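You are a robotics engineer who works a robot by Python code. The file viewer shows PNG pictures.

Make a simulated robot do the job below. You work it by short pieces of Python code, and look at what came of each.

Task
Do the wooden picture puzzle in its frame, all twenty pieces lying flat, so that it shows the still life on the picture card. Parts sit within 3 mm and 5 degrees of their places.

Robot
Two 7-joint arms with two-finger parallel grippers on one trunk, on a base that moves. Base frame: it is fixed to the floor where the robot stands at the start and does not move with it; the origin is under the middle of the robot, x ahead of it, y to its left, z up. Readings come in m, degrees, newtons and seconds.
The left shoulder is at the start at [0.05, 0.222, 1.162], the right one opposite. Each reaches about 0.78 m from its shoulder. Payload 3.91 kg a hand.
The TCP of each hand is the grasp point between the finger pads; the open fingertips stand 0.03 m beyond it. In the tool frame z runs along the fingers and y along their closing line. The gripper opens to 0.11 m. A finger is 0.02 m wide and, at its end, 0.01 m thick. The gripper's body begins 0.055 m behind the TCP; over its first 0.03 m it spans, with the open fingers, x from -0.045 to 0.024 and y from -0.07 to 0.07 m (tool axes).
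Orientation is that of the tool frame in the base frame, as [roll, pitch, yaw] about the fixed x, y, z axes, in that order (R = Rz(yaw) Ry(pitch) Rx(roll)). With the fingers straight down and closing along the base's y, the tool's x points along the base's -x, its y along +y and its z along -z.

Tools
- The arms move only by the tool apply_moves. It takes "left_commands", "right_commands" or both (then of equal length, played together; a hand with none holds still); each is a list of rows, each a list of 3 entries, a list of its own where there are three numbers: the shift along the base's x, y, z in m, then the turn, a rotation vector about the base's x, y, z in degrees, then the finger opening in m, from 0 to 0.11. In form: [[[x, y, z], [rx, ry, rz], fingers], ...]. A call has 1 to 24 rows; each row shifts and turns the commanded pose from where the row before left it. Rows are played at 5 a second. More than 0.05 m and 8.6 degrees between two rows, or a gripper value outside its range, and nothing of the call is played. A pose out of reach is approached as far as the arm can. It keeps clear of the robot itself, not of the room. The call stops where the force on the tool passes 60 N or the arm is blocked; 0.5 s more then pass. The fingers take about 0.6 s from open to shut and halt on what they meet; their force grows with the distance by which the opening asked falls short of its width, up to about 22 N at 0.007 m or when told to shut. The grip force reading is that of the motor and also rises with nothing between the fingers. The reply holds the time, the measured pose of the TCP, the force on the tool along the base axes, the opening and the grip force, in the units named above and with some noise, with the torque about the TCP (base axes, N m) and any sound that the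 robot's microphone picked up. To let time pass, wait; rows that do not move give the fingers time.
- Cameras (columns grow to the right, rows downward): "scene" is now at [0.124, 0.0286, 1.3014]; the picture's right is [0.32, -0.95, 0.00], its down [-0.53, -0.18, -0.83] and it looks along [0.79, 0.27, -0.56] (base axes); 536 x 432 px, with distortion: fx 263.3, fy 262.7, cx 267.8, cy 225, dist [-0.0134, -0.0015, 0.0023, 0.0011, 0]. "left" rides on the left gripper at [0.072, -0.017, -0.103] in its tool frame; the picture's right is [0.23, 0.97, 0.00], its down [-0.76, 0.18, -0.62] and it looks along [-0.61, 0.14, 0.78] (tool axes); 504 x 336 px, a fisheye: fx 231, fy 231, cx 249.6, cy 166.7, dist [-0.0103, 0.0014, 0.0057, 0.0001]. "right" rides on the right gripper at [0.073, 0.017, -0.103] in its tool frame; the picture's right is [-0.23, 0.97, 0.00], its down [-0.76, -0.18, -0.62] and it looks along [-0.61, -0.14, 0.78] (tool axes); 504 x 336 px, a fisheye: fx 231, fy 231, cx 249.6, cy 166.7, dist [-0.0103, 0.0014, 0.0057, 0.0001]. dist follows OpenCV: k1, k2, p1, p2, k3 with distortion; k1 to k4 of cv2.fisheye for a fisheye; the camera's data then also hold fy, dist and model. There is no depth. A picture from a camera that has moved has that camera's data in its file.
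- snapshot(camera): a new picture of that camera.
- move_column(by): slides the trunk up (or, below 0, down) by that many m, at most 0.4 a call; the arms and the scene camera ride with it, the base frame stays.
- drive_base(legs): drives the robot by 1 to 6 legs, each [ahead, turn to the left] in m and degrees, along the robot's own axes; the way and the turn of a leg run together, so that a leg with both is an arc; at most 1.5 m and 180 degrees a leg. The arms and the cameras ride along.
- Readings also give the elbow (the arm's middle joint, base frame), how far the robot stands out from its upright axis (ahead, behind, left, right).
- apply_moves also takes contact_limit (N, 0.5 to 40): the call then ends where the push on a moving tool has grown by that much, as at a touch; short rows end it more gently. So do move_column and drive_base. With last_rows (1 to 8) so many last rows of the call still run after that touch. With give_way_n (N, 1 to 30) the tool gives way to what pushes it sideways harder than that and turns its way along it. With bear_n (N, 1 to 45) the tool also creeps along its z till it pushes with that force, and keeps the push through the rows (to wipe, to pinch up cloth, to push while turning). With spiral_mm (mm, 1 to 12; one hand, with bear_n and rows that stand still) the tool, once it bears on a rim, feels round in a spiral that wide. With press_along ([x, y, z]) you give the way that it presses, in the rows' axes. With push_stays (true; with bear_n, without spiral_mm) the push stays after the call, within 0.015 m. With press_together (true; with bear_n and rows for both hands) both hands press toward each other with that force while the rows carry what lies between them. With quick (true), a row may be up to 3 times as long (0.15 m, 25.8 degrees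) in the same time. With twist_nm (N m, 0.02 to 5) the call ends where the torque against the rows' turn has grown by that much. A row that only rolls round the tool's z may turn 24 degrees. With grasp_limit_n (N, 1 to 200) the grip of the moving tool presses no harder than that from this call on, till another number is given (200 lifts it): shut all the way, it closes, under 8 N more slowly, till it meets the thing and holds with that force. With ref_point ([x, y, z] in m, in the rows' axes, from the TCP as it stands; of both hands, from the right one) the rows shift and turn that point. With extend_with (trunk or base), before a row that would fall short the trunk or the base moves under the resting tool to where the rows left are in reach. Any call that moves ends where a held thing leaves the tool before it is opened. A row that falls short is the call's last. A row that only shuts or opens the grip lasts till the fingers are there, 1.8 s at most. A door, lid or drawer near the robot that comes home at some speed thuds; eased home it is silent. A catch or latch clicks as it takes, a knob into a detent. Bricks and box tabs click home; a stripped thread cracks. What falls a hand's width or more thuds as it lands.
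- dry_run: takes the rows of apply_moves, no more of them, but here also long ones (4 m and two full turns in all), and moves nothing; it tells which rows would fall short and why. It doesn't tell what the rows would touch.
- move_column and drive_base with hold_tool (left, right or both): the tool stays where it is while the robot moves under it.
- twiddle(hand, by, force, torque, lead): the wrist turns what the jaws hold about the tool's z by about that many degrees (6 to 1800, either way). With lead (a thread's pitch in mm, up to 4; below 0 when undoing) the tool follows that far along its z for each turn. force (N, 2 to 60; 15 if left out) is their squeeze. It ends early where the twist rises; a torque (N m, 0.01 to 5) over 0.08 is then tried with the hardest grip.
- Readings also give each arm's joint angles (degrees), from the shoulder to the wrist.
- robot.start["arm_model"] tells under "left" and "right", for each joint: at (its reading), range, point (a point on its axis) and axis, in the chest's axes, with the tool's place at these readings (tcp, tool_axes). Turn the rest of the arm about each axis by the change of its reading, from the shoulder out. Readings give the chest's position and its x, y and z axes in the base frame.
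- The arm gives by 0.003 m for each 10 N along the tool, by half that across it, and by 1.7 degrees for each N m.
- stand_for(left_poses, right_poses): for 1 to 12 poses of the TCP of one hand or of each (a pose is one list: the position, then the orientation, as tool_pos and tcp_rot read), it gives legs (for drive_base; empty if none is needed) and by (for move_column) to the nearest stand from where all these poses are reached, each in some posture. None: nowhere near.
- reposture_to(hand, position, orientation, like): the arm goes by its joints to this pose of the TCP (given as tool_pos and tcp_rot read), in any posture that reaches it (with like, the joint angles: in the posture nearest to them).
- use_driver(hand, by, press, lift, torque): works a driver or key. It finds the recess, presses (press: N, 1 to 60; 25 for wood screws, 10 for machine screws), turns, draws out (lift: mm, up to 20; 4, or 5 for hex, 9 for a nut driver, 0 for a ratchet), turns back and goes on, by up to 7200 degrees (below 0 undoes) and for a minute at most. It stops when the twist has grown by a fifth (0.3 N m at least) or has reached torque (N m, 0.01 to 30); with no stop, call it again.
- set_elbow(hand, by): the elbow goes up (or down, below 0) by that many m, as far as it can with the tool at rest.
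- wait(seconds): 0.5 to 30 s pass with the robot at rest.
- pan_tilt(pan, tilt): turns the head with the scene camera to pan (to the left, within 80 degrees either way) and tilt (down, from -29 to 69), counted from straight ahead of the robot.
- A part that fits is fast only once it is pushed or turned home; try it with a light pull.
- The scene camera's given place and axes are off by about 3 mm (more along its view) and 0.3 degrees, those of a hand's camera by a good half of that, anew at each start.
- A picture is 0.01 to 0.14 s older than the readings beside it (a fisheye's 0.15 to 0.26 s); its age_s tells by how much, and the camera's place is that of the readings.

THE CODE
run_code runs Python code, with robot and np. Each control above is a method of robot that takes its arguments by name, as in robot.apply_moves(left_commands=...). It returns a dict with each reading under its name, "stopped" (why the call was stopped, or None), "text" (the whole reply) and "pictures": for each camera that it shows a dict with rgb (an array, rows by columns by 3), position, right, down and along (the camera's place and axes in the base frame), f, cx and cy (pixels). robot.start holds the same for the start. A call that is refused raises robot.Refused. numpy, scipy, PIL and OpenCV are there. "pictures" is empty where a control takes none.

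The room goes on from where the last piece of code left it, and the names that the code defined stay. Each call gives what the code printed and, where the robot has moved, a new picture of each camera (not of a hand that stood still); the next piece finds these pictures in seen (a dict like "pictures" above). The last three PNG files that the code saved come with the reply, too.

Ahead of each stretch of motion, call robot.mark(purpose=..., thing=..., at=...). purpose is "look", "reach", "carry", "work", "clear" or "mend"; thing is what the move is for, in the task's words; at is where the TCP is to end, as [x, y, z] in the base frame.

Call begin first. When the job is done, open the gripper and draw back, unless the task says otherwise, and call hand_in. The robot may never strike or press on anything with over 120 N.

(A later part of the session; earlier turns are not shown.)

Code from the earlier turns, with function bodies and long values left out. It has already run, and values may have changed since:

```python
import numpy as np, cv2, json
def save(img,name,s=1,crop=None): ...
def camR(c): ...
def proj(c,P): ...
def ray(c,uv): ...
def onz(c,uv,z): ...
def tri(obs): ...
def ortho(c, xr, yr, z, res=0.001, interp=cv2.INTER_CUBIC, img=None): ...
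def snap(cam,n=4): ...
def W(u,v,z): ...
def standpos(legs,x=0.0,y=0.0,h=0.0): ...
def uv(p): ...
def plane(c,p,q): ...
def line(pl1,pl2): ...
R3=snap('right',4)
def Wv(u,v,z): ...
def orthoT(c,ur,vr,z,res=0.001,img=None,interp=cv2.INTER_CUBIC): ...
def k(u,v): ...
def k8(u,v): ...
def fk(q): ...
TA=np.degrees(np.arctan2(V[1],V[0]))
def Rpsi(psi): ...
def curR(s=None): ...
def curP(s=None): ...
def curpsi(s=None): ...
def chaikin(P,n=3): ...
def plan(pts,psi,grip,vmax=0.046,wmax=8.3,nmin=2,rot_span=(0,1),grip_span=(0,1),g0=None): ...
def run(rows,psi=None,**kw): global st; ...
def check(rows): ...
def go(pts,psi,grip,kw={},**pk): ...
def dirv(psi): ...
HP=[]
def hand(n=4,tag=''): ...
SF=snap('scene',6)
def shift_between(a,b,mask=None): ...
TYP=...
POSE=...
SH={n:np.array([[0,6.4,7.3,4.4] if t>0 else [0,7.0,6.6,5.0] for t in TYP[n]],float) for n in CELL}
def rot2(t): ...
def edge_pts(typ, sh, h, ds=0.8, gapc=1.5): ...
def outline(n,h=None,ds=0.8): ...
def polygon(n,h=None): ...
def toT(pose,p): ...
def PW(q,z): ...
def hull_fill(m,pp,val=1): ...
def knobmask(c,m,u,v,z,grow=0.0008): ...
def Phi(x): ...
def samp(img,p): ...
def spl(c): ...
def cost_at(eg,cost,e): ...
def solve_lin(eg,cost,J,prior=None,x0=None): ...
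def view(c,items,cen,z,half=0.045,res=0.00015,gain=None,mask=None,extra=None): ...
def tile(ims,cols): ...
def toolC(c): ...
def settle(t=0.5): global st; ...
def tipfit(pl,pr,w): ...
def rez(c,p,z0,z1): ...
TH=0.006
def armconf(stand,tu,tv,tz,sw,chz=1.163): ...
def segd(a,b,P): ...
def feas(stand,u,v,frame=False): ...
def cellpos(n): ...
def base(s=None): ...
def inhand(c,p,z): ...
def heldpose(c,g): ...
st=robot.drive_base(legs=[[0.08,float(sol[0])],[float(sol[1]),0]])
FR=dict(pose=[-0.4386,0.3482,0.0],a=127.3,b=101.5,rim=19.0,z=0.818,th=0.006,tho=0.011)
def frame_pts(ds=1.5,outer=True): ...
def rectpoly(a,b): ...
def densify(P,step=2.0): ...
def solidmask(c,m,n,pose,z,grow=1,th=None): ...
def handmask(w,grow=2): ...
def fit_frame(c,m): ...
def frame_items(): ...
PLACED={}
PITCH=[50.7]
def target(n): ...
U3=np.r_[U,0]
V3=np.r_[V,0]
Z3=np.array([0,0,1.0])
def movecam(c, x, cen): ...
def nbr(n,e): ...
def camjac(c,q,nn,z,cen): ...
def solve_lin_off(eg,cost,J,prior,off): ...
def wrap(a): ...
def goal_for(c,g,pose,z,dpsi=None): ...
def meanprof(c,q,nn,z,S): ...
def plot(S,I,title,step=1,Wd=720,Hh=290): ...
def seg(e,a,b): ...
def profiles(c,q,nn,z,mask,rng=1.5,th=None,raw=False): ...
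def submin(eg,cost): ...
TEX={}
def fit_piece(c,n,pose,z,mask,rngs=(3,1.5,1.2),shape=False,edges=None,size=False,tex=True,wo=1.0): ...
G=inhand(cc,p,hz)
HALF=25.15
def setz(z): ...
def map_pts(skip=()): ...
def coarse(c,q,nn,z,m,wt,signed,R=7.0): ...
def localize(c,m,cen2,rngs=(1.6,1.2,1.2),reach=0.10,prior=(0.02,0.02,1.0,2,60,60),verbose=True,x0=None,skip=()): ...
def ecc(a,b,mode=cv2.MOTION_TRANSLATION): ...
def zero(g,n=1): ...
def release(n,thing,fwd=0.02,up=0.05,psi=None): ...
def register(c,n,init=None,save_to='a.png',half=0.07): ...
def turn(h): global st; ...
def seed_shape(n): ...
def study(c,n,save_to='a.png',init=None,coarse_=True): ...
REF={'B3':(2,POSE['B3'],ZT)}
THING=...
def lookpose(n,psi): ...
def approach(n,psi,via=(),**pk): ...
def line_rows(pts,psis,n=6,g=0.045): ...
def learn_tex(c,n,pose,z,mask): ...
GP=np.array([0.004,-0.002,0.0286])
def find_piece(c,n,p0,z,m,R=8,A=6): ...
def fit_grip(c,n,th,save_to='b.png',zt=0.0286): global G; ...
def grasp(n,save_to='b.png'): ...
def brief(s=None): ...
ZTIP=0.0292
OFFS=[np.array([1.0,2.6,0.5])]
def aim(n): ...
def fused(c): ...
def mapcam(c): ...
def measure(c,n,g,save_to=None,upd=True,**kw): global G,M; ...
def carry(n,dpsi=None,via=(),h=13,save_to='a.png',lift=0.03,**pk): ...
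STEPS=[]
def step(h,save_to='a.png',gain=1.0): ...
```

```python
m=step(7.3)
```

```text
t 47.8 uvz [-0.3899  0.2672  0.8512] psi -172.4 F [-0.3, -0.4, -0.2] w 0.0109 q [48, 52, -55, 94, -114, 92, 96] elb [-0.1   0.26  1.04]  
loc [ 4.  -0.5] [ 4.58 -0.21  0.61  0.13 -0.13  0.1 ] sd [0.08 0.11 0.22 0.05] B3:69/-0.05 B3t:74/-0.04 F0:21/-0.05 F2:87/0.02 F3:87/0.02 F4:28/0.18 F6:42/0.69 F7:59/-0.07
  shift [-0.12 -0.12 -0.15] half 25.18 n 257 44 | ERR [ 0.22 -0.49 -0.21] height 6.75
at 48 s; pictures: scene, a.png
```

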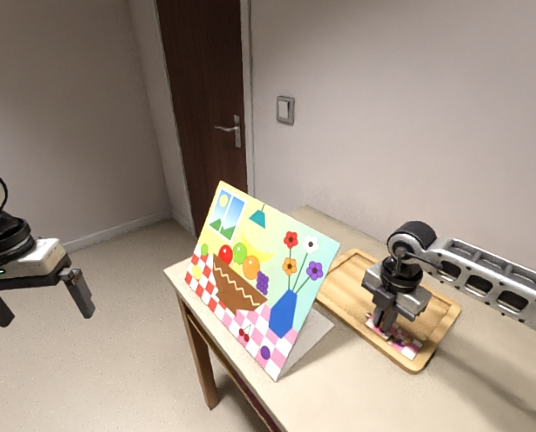

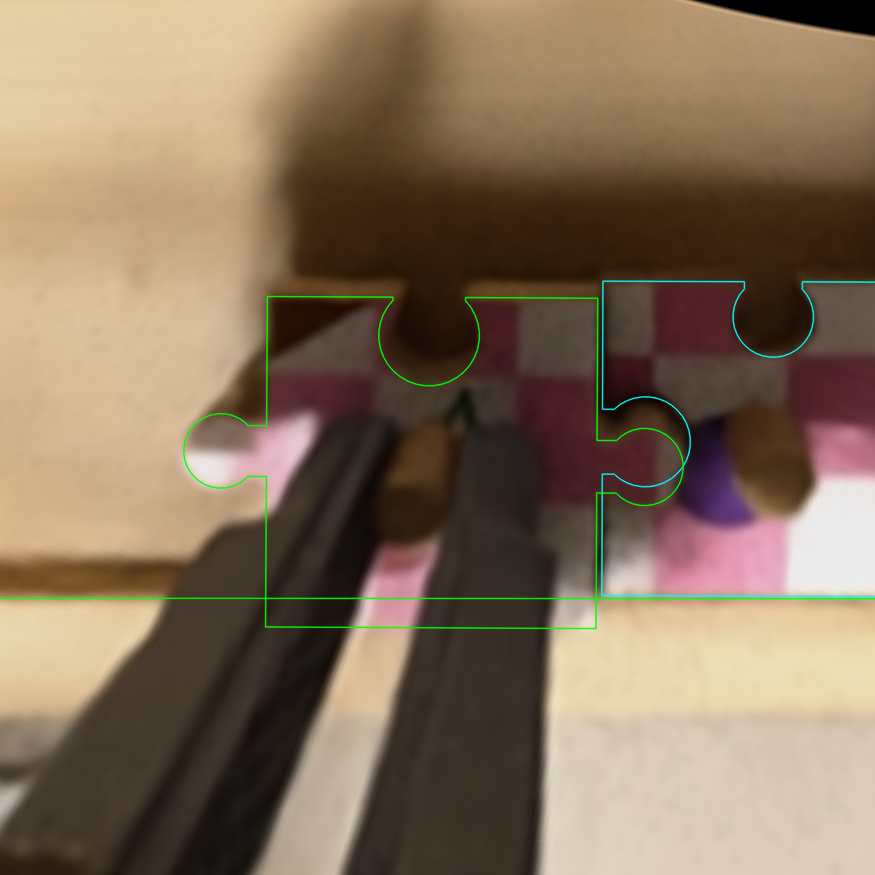

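```python
def insert(gain=0.75,save_to='a.png',lim=3.5):
    n=M['n']; goal,psi=goal_for(M['cc'],G,aim(n),M['hz']); d=(goal-curP())*gain; da=(psi-curpsi())*gain; h=M['h']
    k_=int(np.ceil((h+2.5)/1.5)); z0=curP()[2]
    rows=[[[float(d[0]),float(d[1]),-0.0002],[0,0,float(da)],0.0]]+[[[0,0,-0.0015],[0,0,0],0.0]]*k_
    run(rows,contact_limit=lim); print('  sank %.1f of %.1f'%(1e3*(z0-curP()[2]),h))
    settle(); e0=M['err']; m=measure(hand(8,n+' in'),n,G,save_to); print('  F',st['right_ft_force'],st['right_ft_torque']); return m
m=insert()
```

```text
t 50.4 uvz [-0.3904  0.2679  0.8436] psi -171.9 F [-0.1, -0.6, 0.2] w 0.0109 q [48, 52, -56, 93, -115, 91, 95] elb [-0.1   0.26  1.04] stopped in row 8 (right hand): the force on the tool changed by as much as  
  sank 7.6 of 6.7
loc [ 3.8 -1. ] [ 3.9  -0.21  1.36  0.07 -0.08  0.17] sd [0.08 0.11 0.22 0.05] B3:71/-0.07 B3t:74/-0.10 F0:21/-0.32 F2:84/0.06 F3:87/-0.03 F4:28/0.45 F6:40/0.73 F7:58/-0.05
  shift [ 0.   -0.12 -0.14] half 25.27 n 257 44 | ERR [-0.61 -0.17  0.17] height -0.00
  F [-0.3, 0.5, -0.6] [0.03, -0.02, 0.03]
at 51 s; pictures: scene, right, a.png
```

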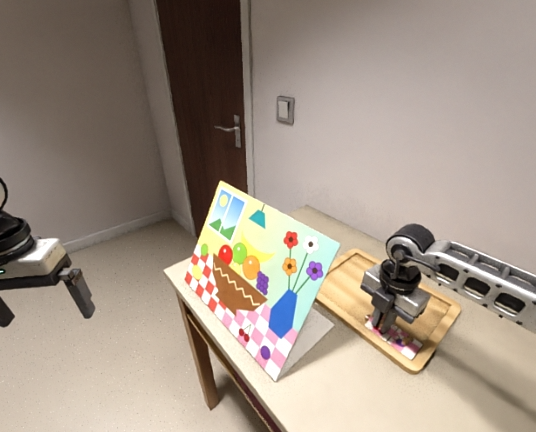

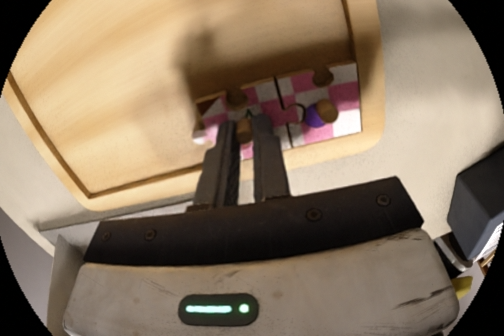

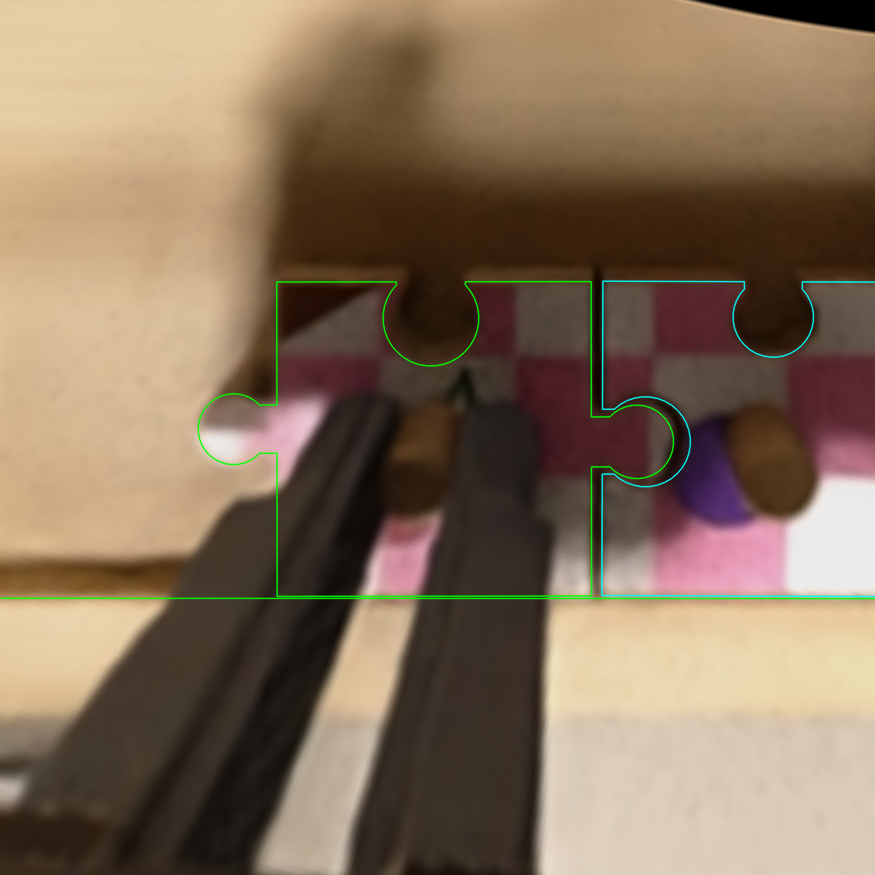

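```python
def release(n,up=0.048,side=0.012):
    p0=curP(); end=p0+[0,0,up]+side*U3
    robot.mark(purpose="clear",thing=THING[n],at=[float(x) for x in end])
    rows=zero(0.023)+plan([p0+[0,0,0.03],end],curpsi(),0.05,g0=0.023,vmax=0.025,grip_span=(0.35,1))
    run(rows); settle(); return hand(8,n+' placed')
def register(c,n,init=None,save_to='a.png',half=0.07,refit=True):
    c=fused(c); t=target(n); m=handmask(c['w'],1); mm=m.copy(); solidmask(c,mm,n,t,FR['z'],2)
    PLACED.pop(n,None)
    cc,x=localize(c,mm,t)
    for a,b in PLACED.items(): knobmask(cc,m,b[0],b[1],FR['z'],0.002)
    e=lambda p,t:np.round([1e3*(p[0]-t[0]),1e3*(p[1]-t[1]),wrap(p[2]-t[2])],2)
    p2,i2=fit_piece(cc,n,init or M['p'],FR['z'],m,rngs=(1.5,1.2))
    _,i3=fit_piece(cc,n,p2,FR['z'],m,size=True,rngs=(1.2,))
    print('  placed',n,'dev',e(p2,t),'n',i2['n'],i2['nt'],'half',i3['half'],i3['per'])
    PLACED[n]=p2
    if refit:
        for b in [nbr(n,k_) for k_ in range(4)]:
            if b in PLACED:
                pb,ib=fit_piece(cc,b,PLACED[b],FR['z'],m,rngs=(1.5,1.2)); d=e(pb,PLACED[b])
                print('     nbr',b,'moved',d,'n',ib['n'],'dev',e(pb,target(b)))
                if ib['n']>150: PLACED[b]=list((np.array(pb)+PLACED[b])/2) if np.abs(d[:2]).max()<0.35 else pb
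    if save_to: save(view(cc,frame_items()[:1]+[(a,b,FR['z'],(0,255,255)) for a,b in PLACED.items()],t,FR['z'],half=half,res=half/400),save_to)
    return cc
c=release('A4'); cc=register(c,'A4')
c=approach('A1',-169,via=[(-0.15,0.30,0.91)])
p,z=study(c,'A1','b.png')
```

```text
t 52.2 uvz [-0.3787  0.2691  0.8929] psi -171.9 F [-0.2, 0.0, 0.2] w 0.0499 q [51, 56, -53, 99, -110, 96, 96] elb [-0.09  0.26  1.06]  
loc [ 4.2 -1. ] [ 4.51 -0.52  0.19  0.23 -0.11  0.12] sd [0.08 0.12 0.29 0.06] B3:65/-0.09 B3t:63/-0.10 F0:23/-0.31 F2:105/0.08 F3:75/0.02 F4:29/0.59 F6:51/0.55 F7:54/-0.00
  placed A4 dev [-0.42 -0.37 -0.19] n 376 85 half 25.34 [0.02, -0.22, 0.17, -0.11]
     nbr B3 moved [-0.   -0.02  0.3 ] n 321 dev [ 0.39 -0.11  0.14]
t 55.6 uvz [0.0708 0.2604 0.8824] psi -169.1 F [0.0, 0.2, 0.7] w 0.045 q [41, 134, -101, 118, -74, 34, 31] elb [0.14 0.11 1.31]  
  study A1 [  0.0659   0.276  -77.238 ] z 0.8170 n 284 mad 0.18 [0.1, -0.28, -0.01, -0.04] tex 82 {1: [-2.5, 7.8, 6.4], 2: [1.0, 6.3, 7.0], 3: [2.3, 5.4, 6.7]}
     mate 3 B3 [2.1 6.4 5.6]
at 56 s; pictures: scene, right, a.png, b.png
```

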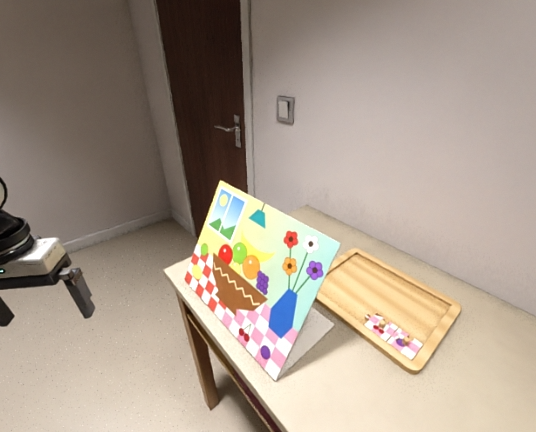

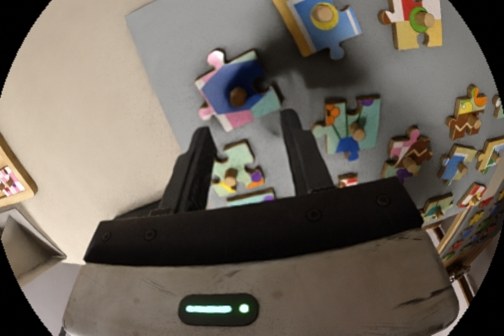

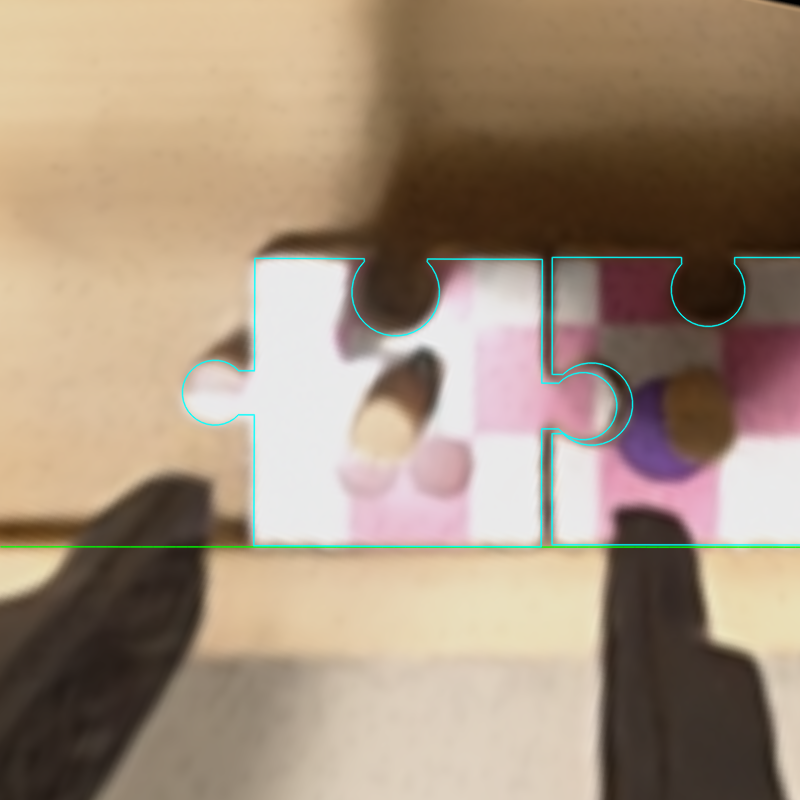

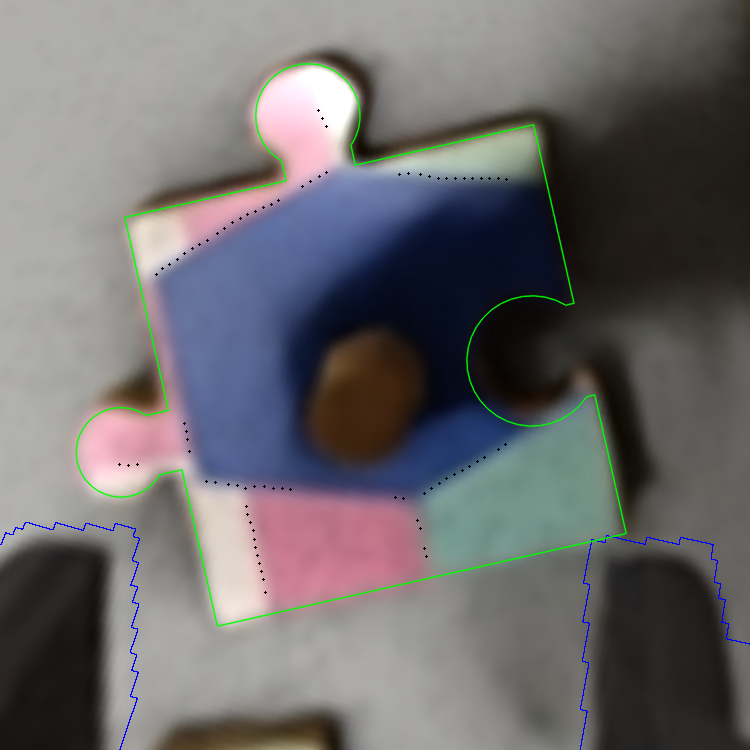

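```python
OFFD=[(-35,[0.2,1.3,0]),(-35,[1.1,3.0,0.6]),(-35,[0.7,3.0,0.2]),(-171,[3.9,0,-0.2]),(-172,[4.4,-0.4,0.6]),(-172,[4.5,-0.5,0.2])]
def offmodel(psi):
    def rowsf(ps):
        a=np.radians(ps-TA); d=np.array([-np.sin(a),np.cos(a)]); l=np.array([-d[1],d[0]])
        return np.array([[1,0,d[0],l[0]],[0,1,d[1],l[1]]])
    A=np.vstack([rowsf(p) for p,_ in OFFD]); b=np.concatenate([np.array(x[:2]) for _,x in OFFD])
    co=np.linalg.solve(A.T@A+0.05*np.eye(4),A.T@b); return np.r_[rowsf(psi)@co,np.mean([x[2] for _,x in OFFD])]
def mapcam(c,psi=None):
    o=offmodel(curpsi() if psi is None else psi); d=fused(c); d['position']=d['position']+1e-3*(o[0]*U3+o[1]*V3+o[2]*Z3); return d
def carry(n,dpsi=None,via=(),h=12,save_to='a.png',**pk):
    t=aim(n); _,psi=goal_for(HP[-1],G,t,FR['z'],dpsi); c=mapcam(HP[-1],psi); goal,psi=goal_for(c,G,t,FR['z']+h*1e-3,dpsi)
    robot.mark(purpose="carry",thing=THING[n],at=[float(x) for x in goal-[0,0,h*1e-3]])
    p0=curP()
    go([p0+[0,0,0.06]]+[np.array(W(*v)) for v in via]+[goal+[0,0,0.062],goal],psi,0.0,g0=0.0,rot_span=(0.04,0.93),**pk)
    settle(); c=hand(8,n+' hover'); m=measure(c,n,G,save_to); OFFD.append((psi,m['x'][:3])); return m
def grasp(n,save_to='b.png'):
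    ci,p,z=REF[n]; c=HP[ci]; tp,tR=toolC(c)
    d=PW(np.array(p[:2]),z)-(tp+tR@GP); p0=curP()
    robot.mark(purpose="reach",thing=THING[n],at=[float(x) for x in p0+d])
    rows=plan([p0+d+[0,0,0.017],p0+d+[0,0,0.003]],curpsi(),0.03,vmax=0.012,grip_span=(0,0.6))+[[[0,0,-0.0015],[0,0,0],0.03]]*5
    run(rows,contact_limit=2.5); touched=st['stopped'] is not None; dz=curP()[2]-(p0+d)[2]
    print('  grasp touched',touched,'dz %.1f'%(dz*1e3))
    assert abs(dz)<0.004
    run(zero(0.0,3)); assert 0.009<st['right_gripper_width']<0.013
    return fit_grip(hand(8,n+' gripped'),n,p[2],save_to,ZTIP)
grasp('A1'); m=carry('A1',via=[(-0.12,0.32,0.905)])
```

```text
t 59.0 uvz [0.0658 0.2724 0.8467] psi -169.2 F [-1.0, -1.0, 0.5] w 0.0304 q [40, 126, -103, 113, -76, 30, 34] elb [0.13 0.14 1.28] stopped in row 9 (right hand): the force on the tool changed by as much as  
  grasp touched True dz 1.1
t 60.0 uvz [0.0659 0.2723 0.847 ] psi -169.2 F [0.2, -1.0, 1.3] w 0.0106 q [40, 126, -103, 113, -76, 30, 34] elb [0.13 0.14 1.28]  
  G [ 1.97 -2.38 29.2 ] theta -77.37 half 25.15 n 208 37 mad 0.13 [0.06, 0.03, -0.13, 0.03]
t 62.9 uvz [-0.3388  0.3239  0.8525] psi -91.6 F [0.4, -0.5, 0.3] w 0.0106 q [45, 62, -52, 92, -110, 88, 5] elb [-0.06  0.26  1.06]  
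loc [4.2 1.2] [4.14 1.35 0.7  0.03 0.02 0.  ] sd [0.06 0.09 0.11 0.06] A4:135/0.12 A4t:73/0.13 B3t:62/-0.09 F0:66/0.03 F1:43/-0.01 F3:43/-0.05 F4:40/0.12 F5:20/0.25 F7:56/-0.26
  shift [-0.08  0.34 -0.13] half 25.16 n 210 37 | ERR [-0.25  0.05 -0.02] height 8.37
at 63 s; pictures: scene, right, b.png, a.png
```

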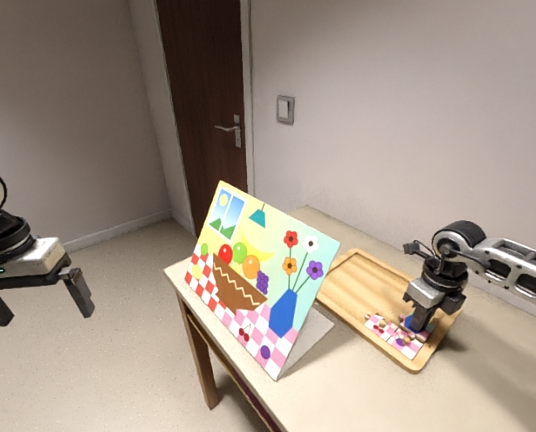

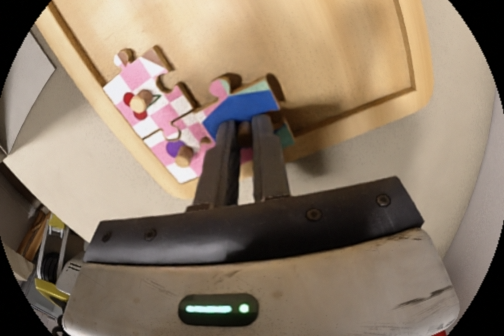

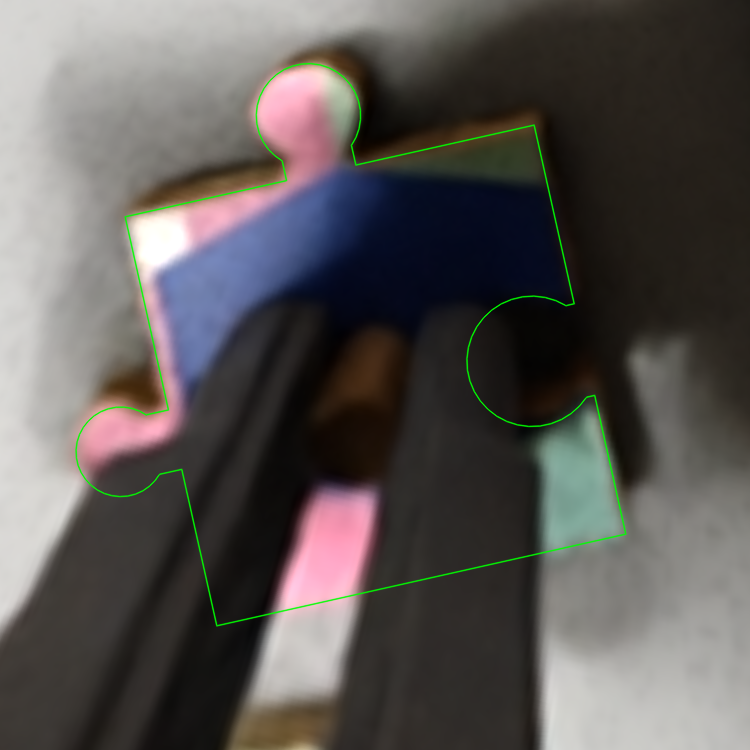

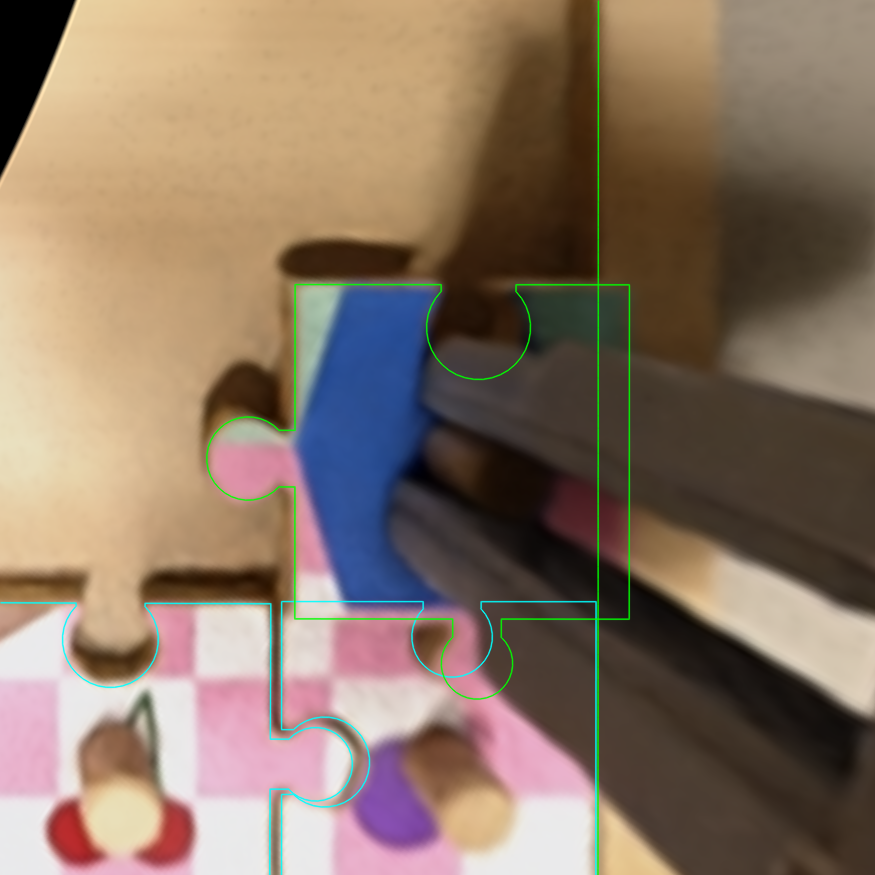

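```python
m=insert()
```

```text
t 65.1 uvz [-0.3363  0.3229  0.851 ] psi -91.7 F [0.1, 1.0, 0.1] w 0.0106 q [45, 62, -52, 92, -110, 88, 5] elb [-0.06  0.27  1.06] stopped in row 6 (right hand): the force on the tool changed by as much as  
  sank 1.5 of 8.4
loc [2.8 1.2] [ 2.93  1.25 -0.01 -0.08  0.02  0.03] sd [0.06 0.09 0.11 0.05] A4:135/0.09 A4t:76/-0.01 B3t:61/-0.05 F0:66/0.06 F1:42/-0.05 F3:41/-0.05 F4:40/-0.07 F5:20/0.32 F7:55/-0.26
  shift [-0.01  0.12  0.07] half 25.19 n 208 37 | ERR [ 1.16 -0.65  0.09] height 6.23
  F [0.0, 1.5, 1.6] [0.04, -0.01, 0.01]
at 66 s; pictures: scene, a.png
```

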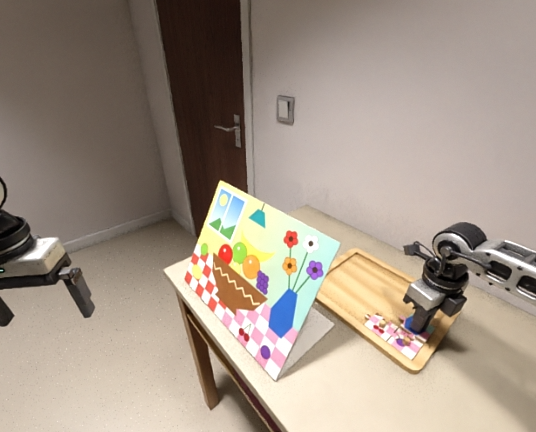

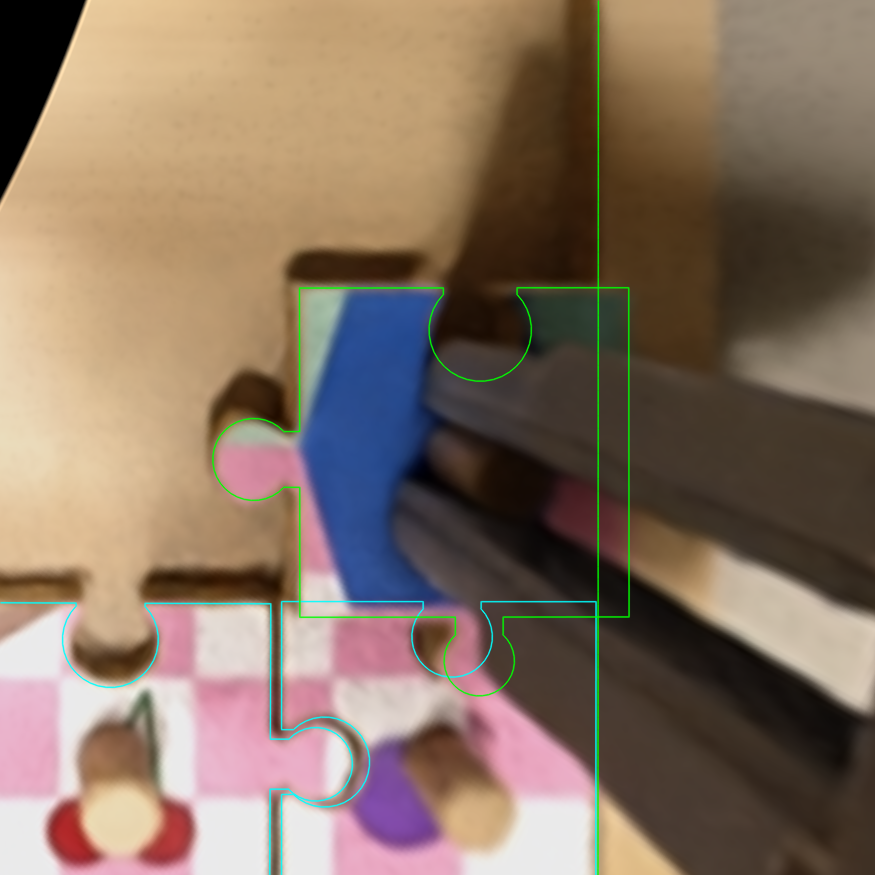

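```python
def insert(gain=0.8,save_to='a.png',lim=3.5):
    n=M['n']; goal,psi=goal_for(M['cc'],G,aim(n),M['hz']); d=(goal-curP())*gain; da=(psi-curpsi())*gain; h=M['h']
    k_=int(np.ceil((h+2.5)/1.5)); z0=curP()[2]
    rows=[[[float(d[0]),float(d[1]),0.0003 if h<6.8 else -0.0002],[0,0,float(da)],0.0]]+(zero(0.0) if h<7.3 else [])+[[[0,0,-0.0015],[0,0,0],0.0]]*k_
    run(rows,contact_limit=lim); print('  sank %.1f of %.1f'%(1e3*(z0-curP()[2]),h))
    settle(); e0=M['err']; m=measure(hand(8,n+' in'),n,G,save_to); print('  F',st['right_ft_force'],st['right_ft_torque']); return m
m=insert(0.9)
```

```text
t 67.8 uvz [-0.3368  0.3237  0.8439] psi -91.7 F [0.6, 1.5, 0.0] w 0.0106 q [44, 61, -52, 91, -110, 87, 5] elb [-0.06  0.26  1.06] stopped in row 8 (right hand): the force on the tool changed by as much as  
  sank 7.3 of 6.2
loc [3. 1.] [ 2.95  1.08  0.48  0.01  0.03 -0.07] sd [0.06 0.09 0.11 0.05] A4:135/0.16 A4t:76/-0.03 B3t:60/-0.06 F0:65/0.06 F1:42/0.03 F3:39/-0.05 F4:39/0.06 F5:20/0.32 F7:54/-0.18
  shift [ 0.09 -0.06  0.22] half 25.32 n 208 37 | ERR [0.53 0.5  0.03] height -0.37
  F [0.5, 0.0, -0.4] [-0.04, 0.0, 0.02]
at 68 s; pictures: scene, right, a.png
```

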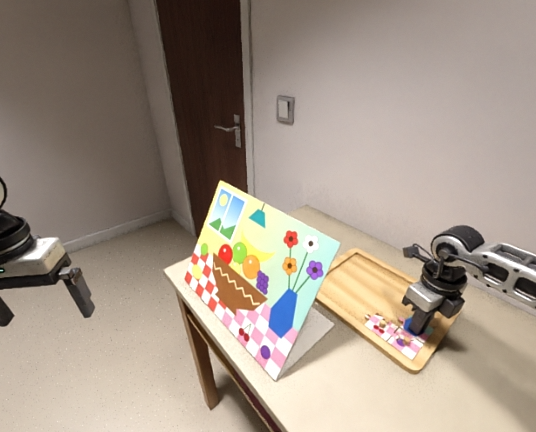

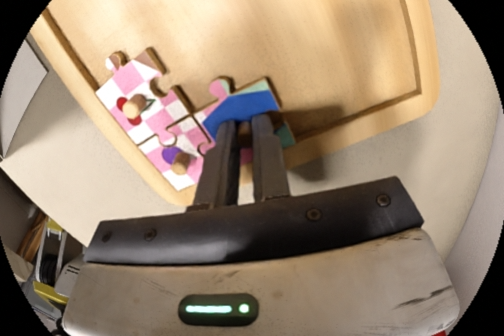

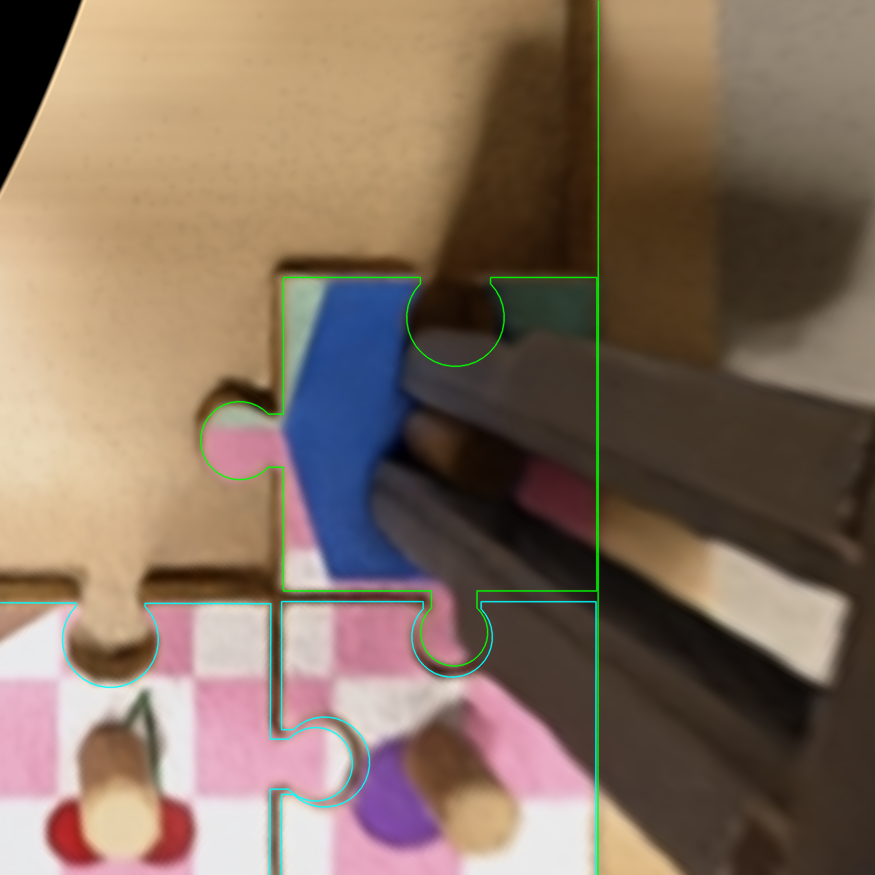

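```python
def aim(n):
    t=np.array(target(n)); lo=np.array([-3.,-3.]); hi=-lo; th=[0]
    for e in range(4):
        b=nbr(n,e)
        if b in PLACED:
            pb=PLACED[b]; q=toT(pb,-PITCH[0]*(rot2(90*e)@[1,0])); d=1e3*(q-t[:2]); lo=np.maximum(lo,d-1.0); hi=np.minimum(hi,d+1.0); th.append(wrap(pb[2]-t[2]))
        elif b is None:
            if e<2: hi[e]=min(hi[e],0.7)
            else: lo[e-2]=max(lo[e-2],-0.6)
    mid=(lo+hi)/2; closed=sum(nbr(n,e) is None or nbr(n,e) in PLACED for e in range(4))
    d=mid-np.clip(mid,-0.15,0.15)*(closed<4)*(np.abs(hi-lo)>1.6)
    return [t[0]+d[0]*1e-3,t[1]+d[1]*1e-3,t[2]+0.6*np.mean(th)]
c=release('A1'); cc=register(c,'A1')
c=approach('C3',-45,via=[(-0.05,0.31,0.915)])
p,z=study(c,'C3','b.png')
save(np.hstack([cv2.resize(SF['rgb'][265:365,265:365]*1.5,None,fx=7,fy=7,interpolation=cv2.INTER_CUBIC),cv2.resize(R3['rgb'][105:205,195:295]*1.5,None,fx=7,fy=7,interpolation=cv2.INTER_CUBIC)]),'c.png')
```

```text
t 69.6 uvz [-0.3245  0.3232  0.8935] psi -91.9 F [-0.3, -0.2, 0.3] w 0.0498 q [47, 66, -50, 97, -106, 92, 6] elb [-0.04  0.26  1.08]  
loc [2.8 0.5] [ 2.62  0.51 -0.23  0.    0.02 -0.04] sd [0.06 0.09 0.15 0.05] A4:135/0.17 A4t:78/0.06 B3t:68/0.01 F0:64/0.09 F1:34/-0.04 F3:40/-0.22 F4:52/0.09 F5:16/0.43 F7:60/0.04
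  placed A1 dev [0.6  0.46 0.08] n 371 82 half 25.15 [-0.2, 0.32, 0.03, 0.15]
     nbr B3 moved [-0.1  -0.35 -0.31] n 294 dev [ 0.29 -0.45 -0.33]
t 73.5 uvz [0.2425 0.179  0.8811] psi -44.9 F [-0.3, -0.2, -0.3] w 0.0446 q [51, 147, -126, 102, -49, 34, -145] elb [0.16 0.03 1.3 ]  
  study C3 [  0.2274   0.1678 171.7834] z 0.8167 n 296 mad 0.19 [0.1, -0.27, 0.15, -0.01] tex 145 {0: [-1.3, 7.1, 7.4], 1: [1.9, 5.4, 4.9], 2: [1.0, 4.6, 8.1], 3: [0.8, 6.5, 7.0]}
     mate 0 A1 [-1.   6.3  7. ]
     mate 3 A4 [-0.5  7.7  5.8]
at 74 s; pictures: scene, right, a.png, b.png, c.png
```

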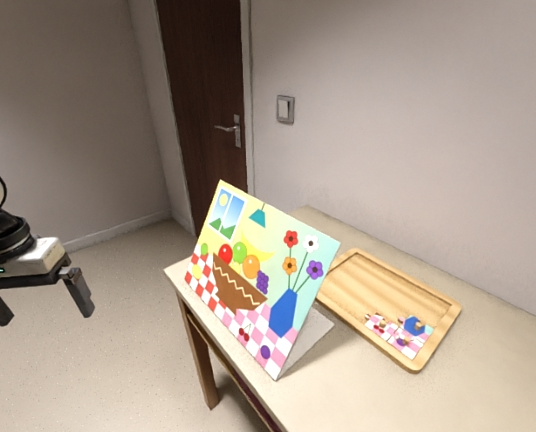

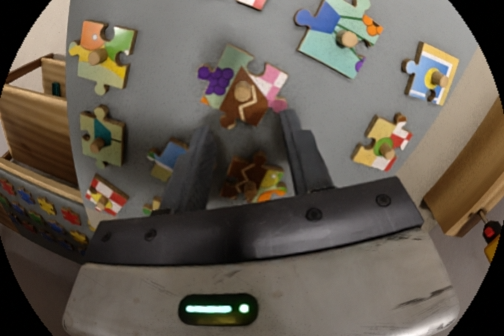

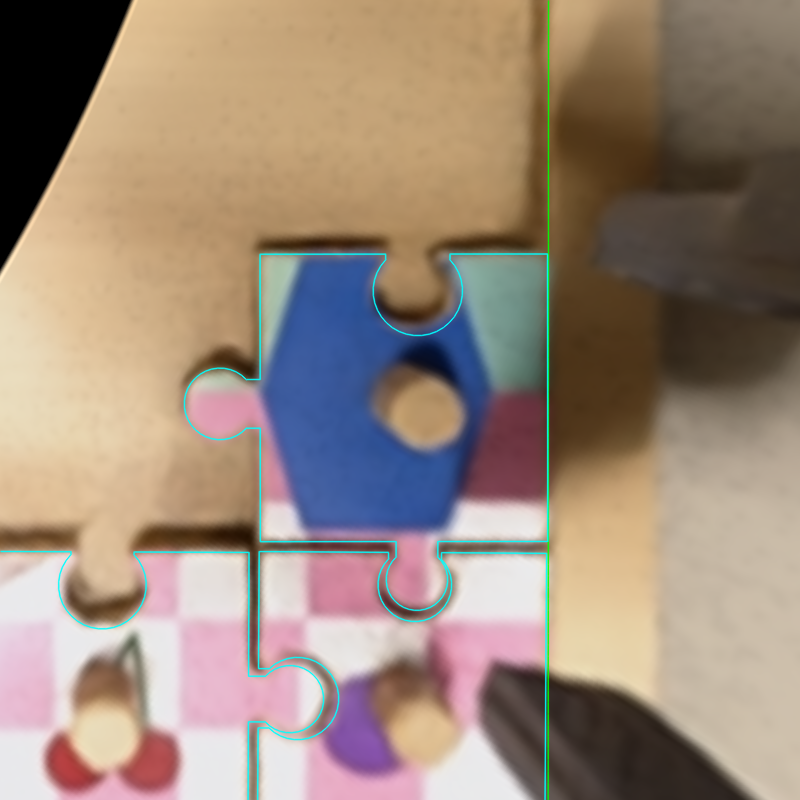

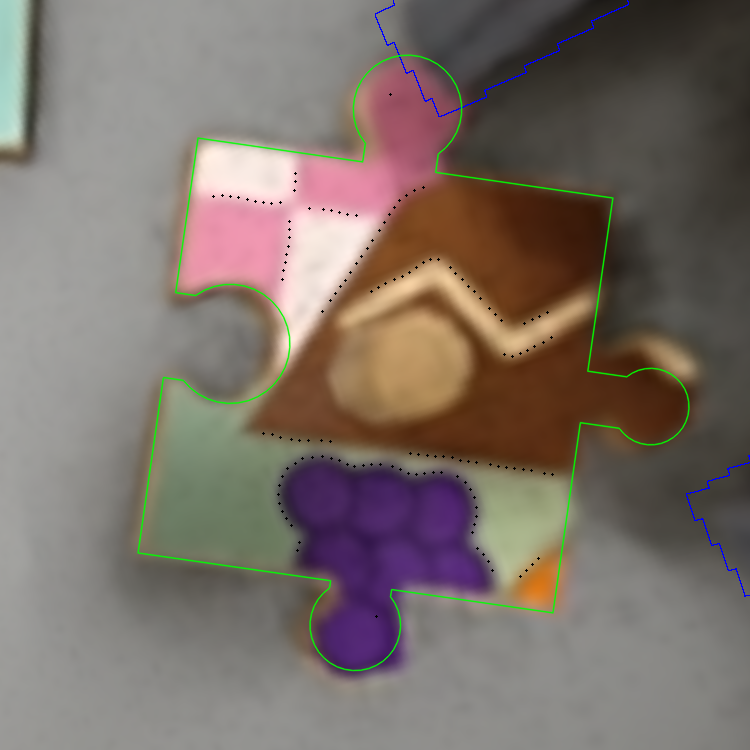

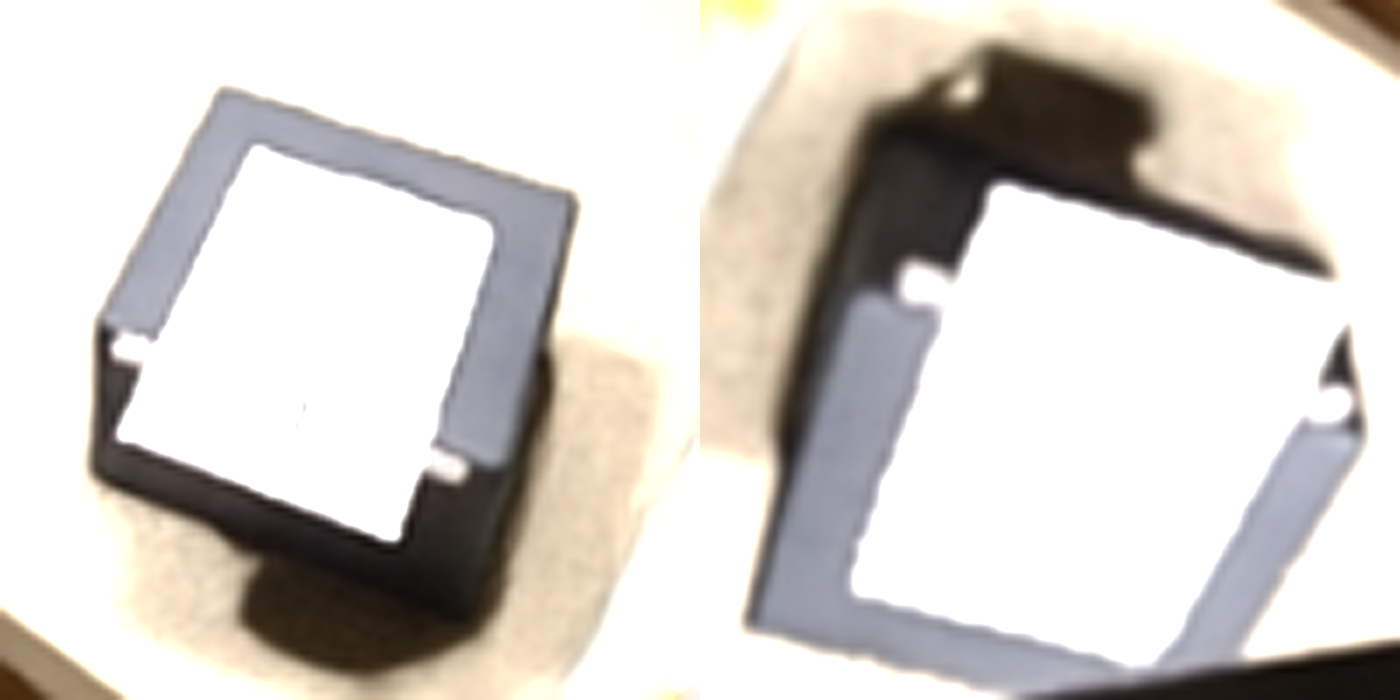

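```python
k7=lambda u,v,ox,oy:(np.array([u,v])+.5)/7-.5+[ox,oy]
for a,b in [((578,197),(48,625)),((500,465),(155,295)),((100,320),(665,435)),((400,540),(295,182)),((493,222),(152,595))]:
    P,e=tri([(SF,k7(*a,265,265)),(R3,k7(*b,195,105))]); print(uv(P),P[2],e)
print(uv(onz(SF,k7(222,88,265,265),0.88)),uv(onz(SF,k7(578,197,265,265),0.88)),uv(onz(SF,k7(470,615,265,265),0.805)),uv(onz(SF,k7(95,470,265,265),0.805)))
def tidy(n):
    for e in range(4):
        s=TYP[n][e]
        if s>0: SH[n][e,1]=np.clip(SH[n][e,1],5.4,6.3); SH[n][e,2]=np.clip(SH[n][e,2],6.5,7.4)
        if s<0: SH[n][e,1]=np.clip(SH[n][e,1],6.4,7.3); SH[n][e,2]=np.clip(SH[n][e,2],5.6,7.0)
        if s: SH[n][e,3]=SH[n][e,1]*0.7
import inspect
def fit_piece(c,n,pose,z,mask,rngs=(3,1.5,1.2),shape=False,edges=None,size=False,tex=True,wo=1.0):
    pose=list(pose); info={}
    for rng in rngs:
        P,N,E,K=outline(n); th=np.full(len(P),TH)
        if tex and n in TEX and not shape and len(TEX[n][0]):
            Pt,Nt=TEX[n]; P=np.vstack([P,Pt]); N=np.vstack([N,Nt]); E=np.r_[E,np.full(len(Pt),-1)]; K=np.r_[K,np.full(len(Pt),2)]; th=np.r_[th,np.zeros(len(Pt))]
        q=toT(pose,P); nn=N@rot2(pose[2]).T
        m=mask.copy(); knobmask(c,m,pose[0],pose[1],z)
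        eg,cost,ok,sg=profiles(c,q,nn,z,m,rng,th=th)
        if edges is not None: ok&=np.isin(E,list(edges)+[-1])
        if ok.sum()<15: return pose,dict(n=int(ok.sum()),mad=None,half=None,nt=0,per=None,sh=[])
        cols=[nn[:,0],nn[:,1],(P[:,0]*N[:,1]-P[:,1]*N[:,0])/26.]; pr=[.02,.02,.02]; idx=[]
        if size: cols.append((P*N).sum(1)/HALF); pr.append(0.02)
        if shape:
            cols=[x*(K==0) for x in cols]
            for e in range(4):
                if TYP[n][e] and (ok&(E==e)&(K==1)).sum()>=18:
                    on=(E==e)&(K==1); Nl=N@rot2(90*e)
                    cols+= [on*Nl[:,1],on*TYP[n][e]*1.0,on*Nl[:,0]*TYP[n][e]]; pr+=[0.05,3.0,2.0]; idx.append(e)
        wt=np.where(K==2,1.5,np.where(K==1,0.25*wo if not shape else 1,wo))
        J=np.stack(cols,-1); x=solve_lin(eg,cost[ok]*wt[ok,None],J[ok],np.array(pr))
        pose=[pose[0]+x[0]*1e-3,pose[1]+x[1]*1e-3,pose[2]+np.degrees(x[2]/26.)]
        o=4 if size else 3
        if np.abs(x[:3]).max()<0.8:
            for j,e in enumerate(idx): SH[n][e,:3]+=x[o+3*j:o+3*j+3]
        if shape: tidy(n)
        eb=submin(eg,cost)-J@x
        info=dict(n=int(ok.sum()),nt=int((ok&(K==2)).sum()),mad=round(float(np.median(np.abs(eb[ok]))),2),half=round(float(HALF+x[3]),2) if size else None,q=q,nn=nn,ok=ok,E=E,K=K,resid=eb,
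                  per=[round(float(np.median(eb[ok&(E==e)&(K==0)])),2) if (ok&(E==e)&(K==0)).sum()>4 else None for e in range(4)],sh=idx)
    return [float(x) for x in pose],info
def map_pts(skip=()):
    P,N,T,E=frame_pts(); keep=np.ones(len(P),bool)
    for n in PLACED:
        t=1e3*(np.array(target(n)[:2])-FR['pose'][:2])@rot2(FR['pose'][2]); keep&=~((np.abs(P-t).max(1)<PITCH[0]/2+5)&(E<4))
    q=[toT(FR['pose'],P[keep])]; nn=[N[keep]@rot2(FR['pose'][2]).T]; th=[T[keep]]; lab=[np.array(['F%d'%e for e in E[keep]])]; wt=[np.where(E[keep]<4,1.0,0.15)]
    for n,p in PLACED.items():
        if n in skip: continue
        P,N,E,K=outline(n,ds=1.0); k_=np.array([nbr(n,e) is not None and nbr(n,e) not in PLACED for e in E])&(K==0)
        q.append(toT(p,P[k_])); nn.append(N[k_]@rot2(p[2]).T); th.append(np.full(k_.sum(),TH)); lab.append(np.full(k_.sum(),n)); wt.append(np.ones(k_.sum()))
        if n in TEX and len(TEX[n][0]):
            P,N=TEX[n]; q.append(toT(p,P)); nn.append(N@rot2(p[2]).T); th.append(np.zeros(len(P))); lab.append(np.full(len(P),n+'t')); wt.append(np.full(len(P),1.2))
    return np.vstack(q),np.vstack(nn),np.concatenate(th),np.concatenate(lab),np.concatenate(wt)
for n in SH: tidy(n)
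SH['C3'][2]=[0.2,5.8,7.2,4]; SH['C3'][1]=[1.4,6,6.6,4]; SH['C3'][3]=[-0.4,5.7,6.8,4]; SH['A1'][1,0]=-2.0
p,z=study(HP[-1],'C3','c.png',coarse_=False)
grasp('C3'); m=carry('C3',dpsi=-(POSE['C3'][2]),via=[(0.1,0.28,0.905),(-0.12,0.32,0.905)],h=13)
```

```text
[-0.0414  0.137 ] 0.9027464572086026 [array([ 0.9, -0.3]), array([ 1.1, -0.5])]
[-0.0429  0.1181] 0.797394601849317 [array([-0.1, -0.1]), array([-0.1, -0.1])]
[-0.1508  0.0524] 0.8516989330040158 [array([-0. , -0.7]), array([-0.1, -0.9])]
[-0.0455  0.0454] 0.8442089948108032 [array([-0.1, -0.1]), array([-0.1, -0.1])]
[-0.0672  0.1457] 0.8692413791326135 [array([ 0.7, -1. ]), array([ 0.9, -1.2])]
[-0.159   0.1314] [-0.048   0.1573] [-0.0268  0.062 ] [-0.1393  0.0354]
  study C3 [  0.2275   0.1678 171.7695] z 0.8166 n 293 mad 0.2 [0.11, -0.24, 0.15, -0.01] tex 143 {0: [-1.3, 7.1, 7.0], 1: [2.3, 5.4, 6.5], 2: [1.0, 5.4, 7.4], 3: [-0.3, 5.7, 7.4]}
     mate 0 A1 [-1.   6.3  7. ]
     mate 3 A4 [-0.5  7.3  5.8]
t 77.0 uvz [0.2308 0.171  0.8455] psi -44.9 F [-0.1, -0.2, -0.6] w 0.0301 q [53, 143, -132, 103, -51, 27, -142] elb [0.17 0.05 1.29] stopped in row 10 (right hand): the force on the tool changed by as much as 
  grasp touched True dz -1.6
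t 77.9 uvz [0.2292 0.1708 0.8466] psi -44.9 F [-0.1, 0.3, 0.6] w 0.0108 q [53, 143, -132, 103, -51, 27, -142] elb [0.17 0.04 1.29]  
  G [ 5.17 -2.19 29.2 ] theta 172.67 half 25.21 n 259 57 mad 0.17 [0.01, 0.1, 0.4, 0.11]
t 84.2 uvz [-0.3929  0.3216  0.8572] psi -216.8 F [0.4, -0.5, -0.1] w 0.0108 q [-65, 145, 18, 83, -49, 43, 122] elb [-0.2   0.25  1.25]  
loc [ 1.8 -2.2] [ 1.79 -2.55 -0.31 -0.03  0.13  0.15] sd [0.06 0.08 0.12 0.05] A1:65/-0.01 A1t:80/0.05 A4:19/0.23 A4t:58/0.14 B3t:68/0.15 F1:142/0.03 F2:22/0.48 F3:7/-0.03 F4:21/0.26 F5:69/0.30 F7:32/-0.09
  shift [ 0.08 -0.01 -2.31] half 25.22 n 257 56 | ERR [-0.97  0.97 -1.45] height 11.56
at 85 s; pictures: scene, right, c.png, b.png, a.png
```

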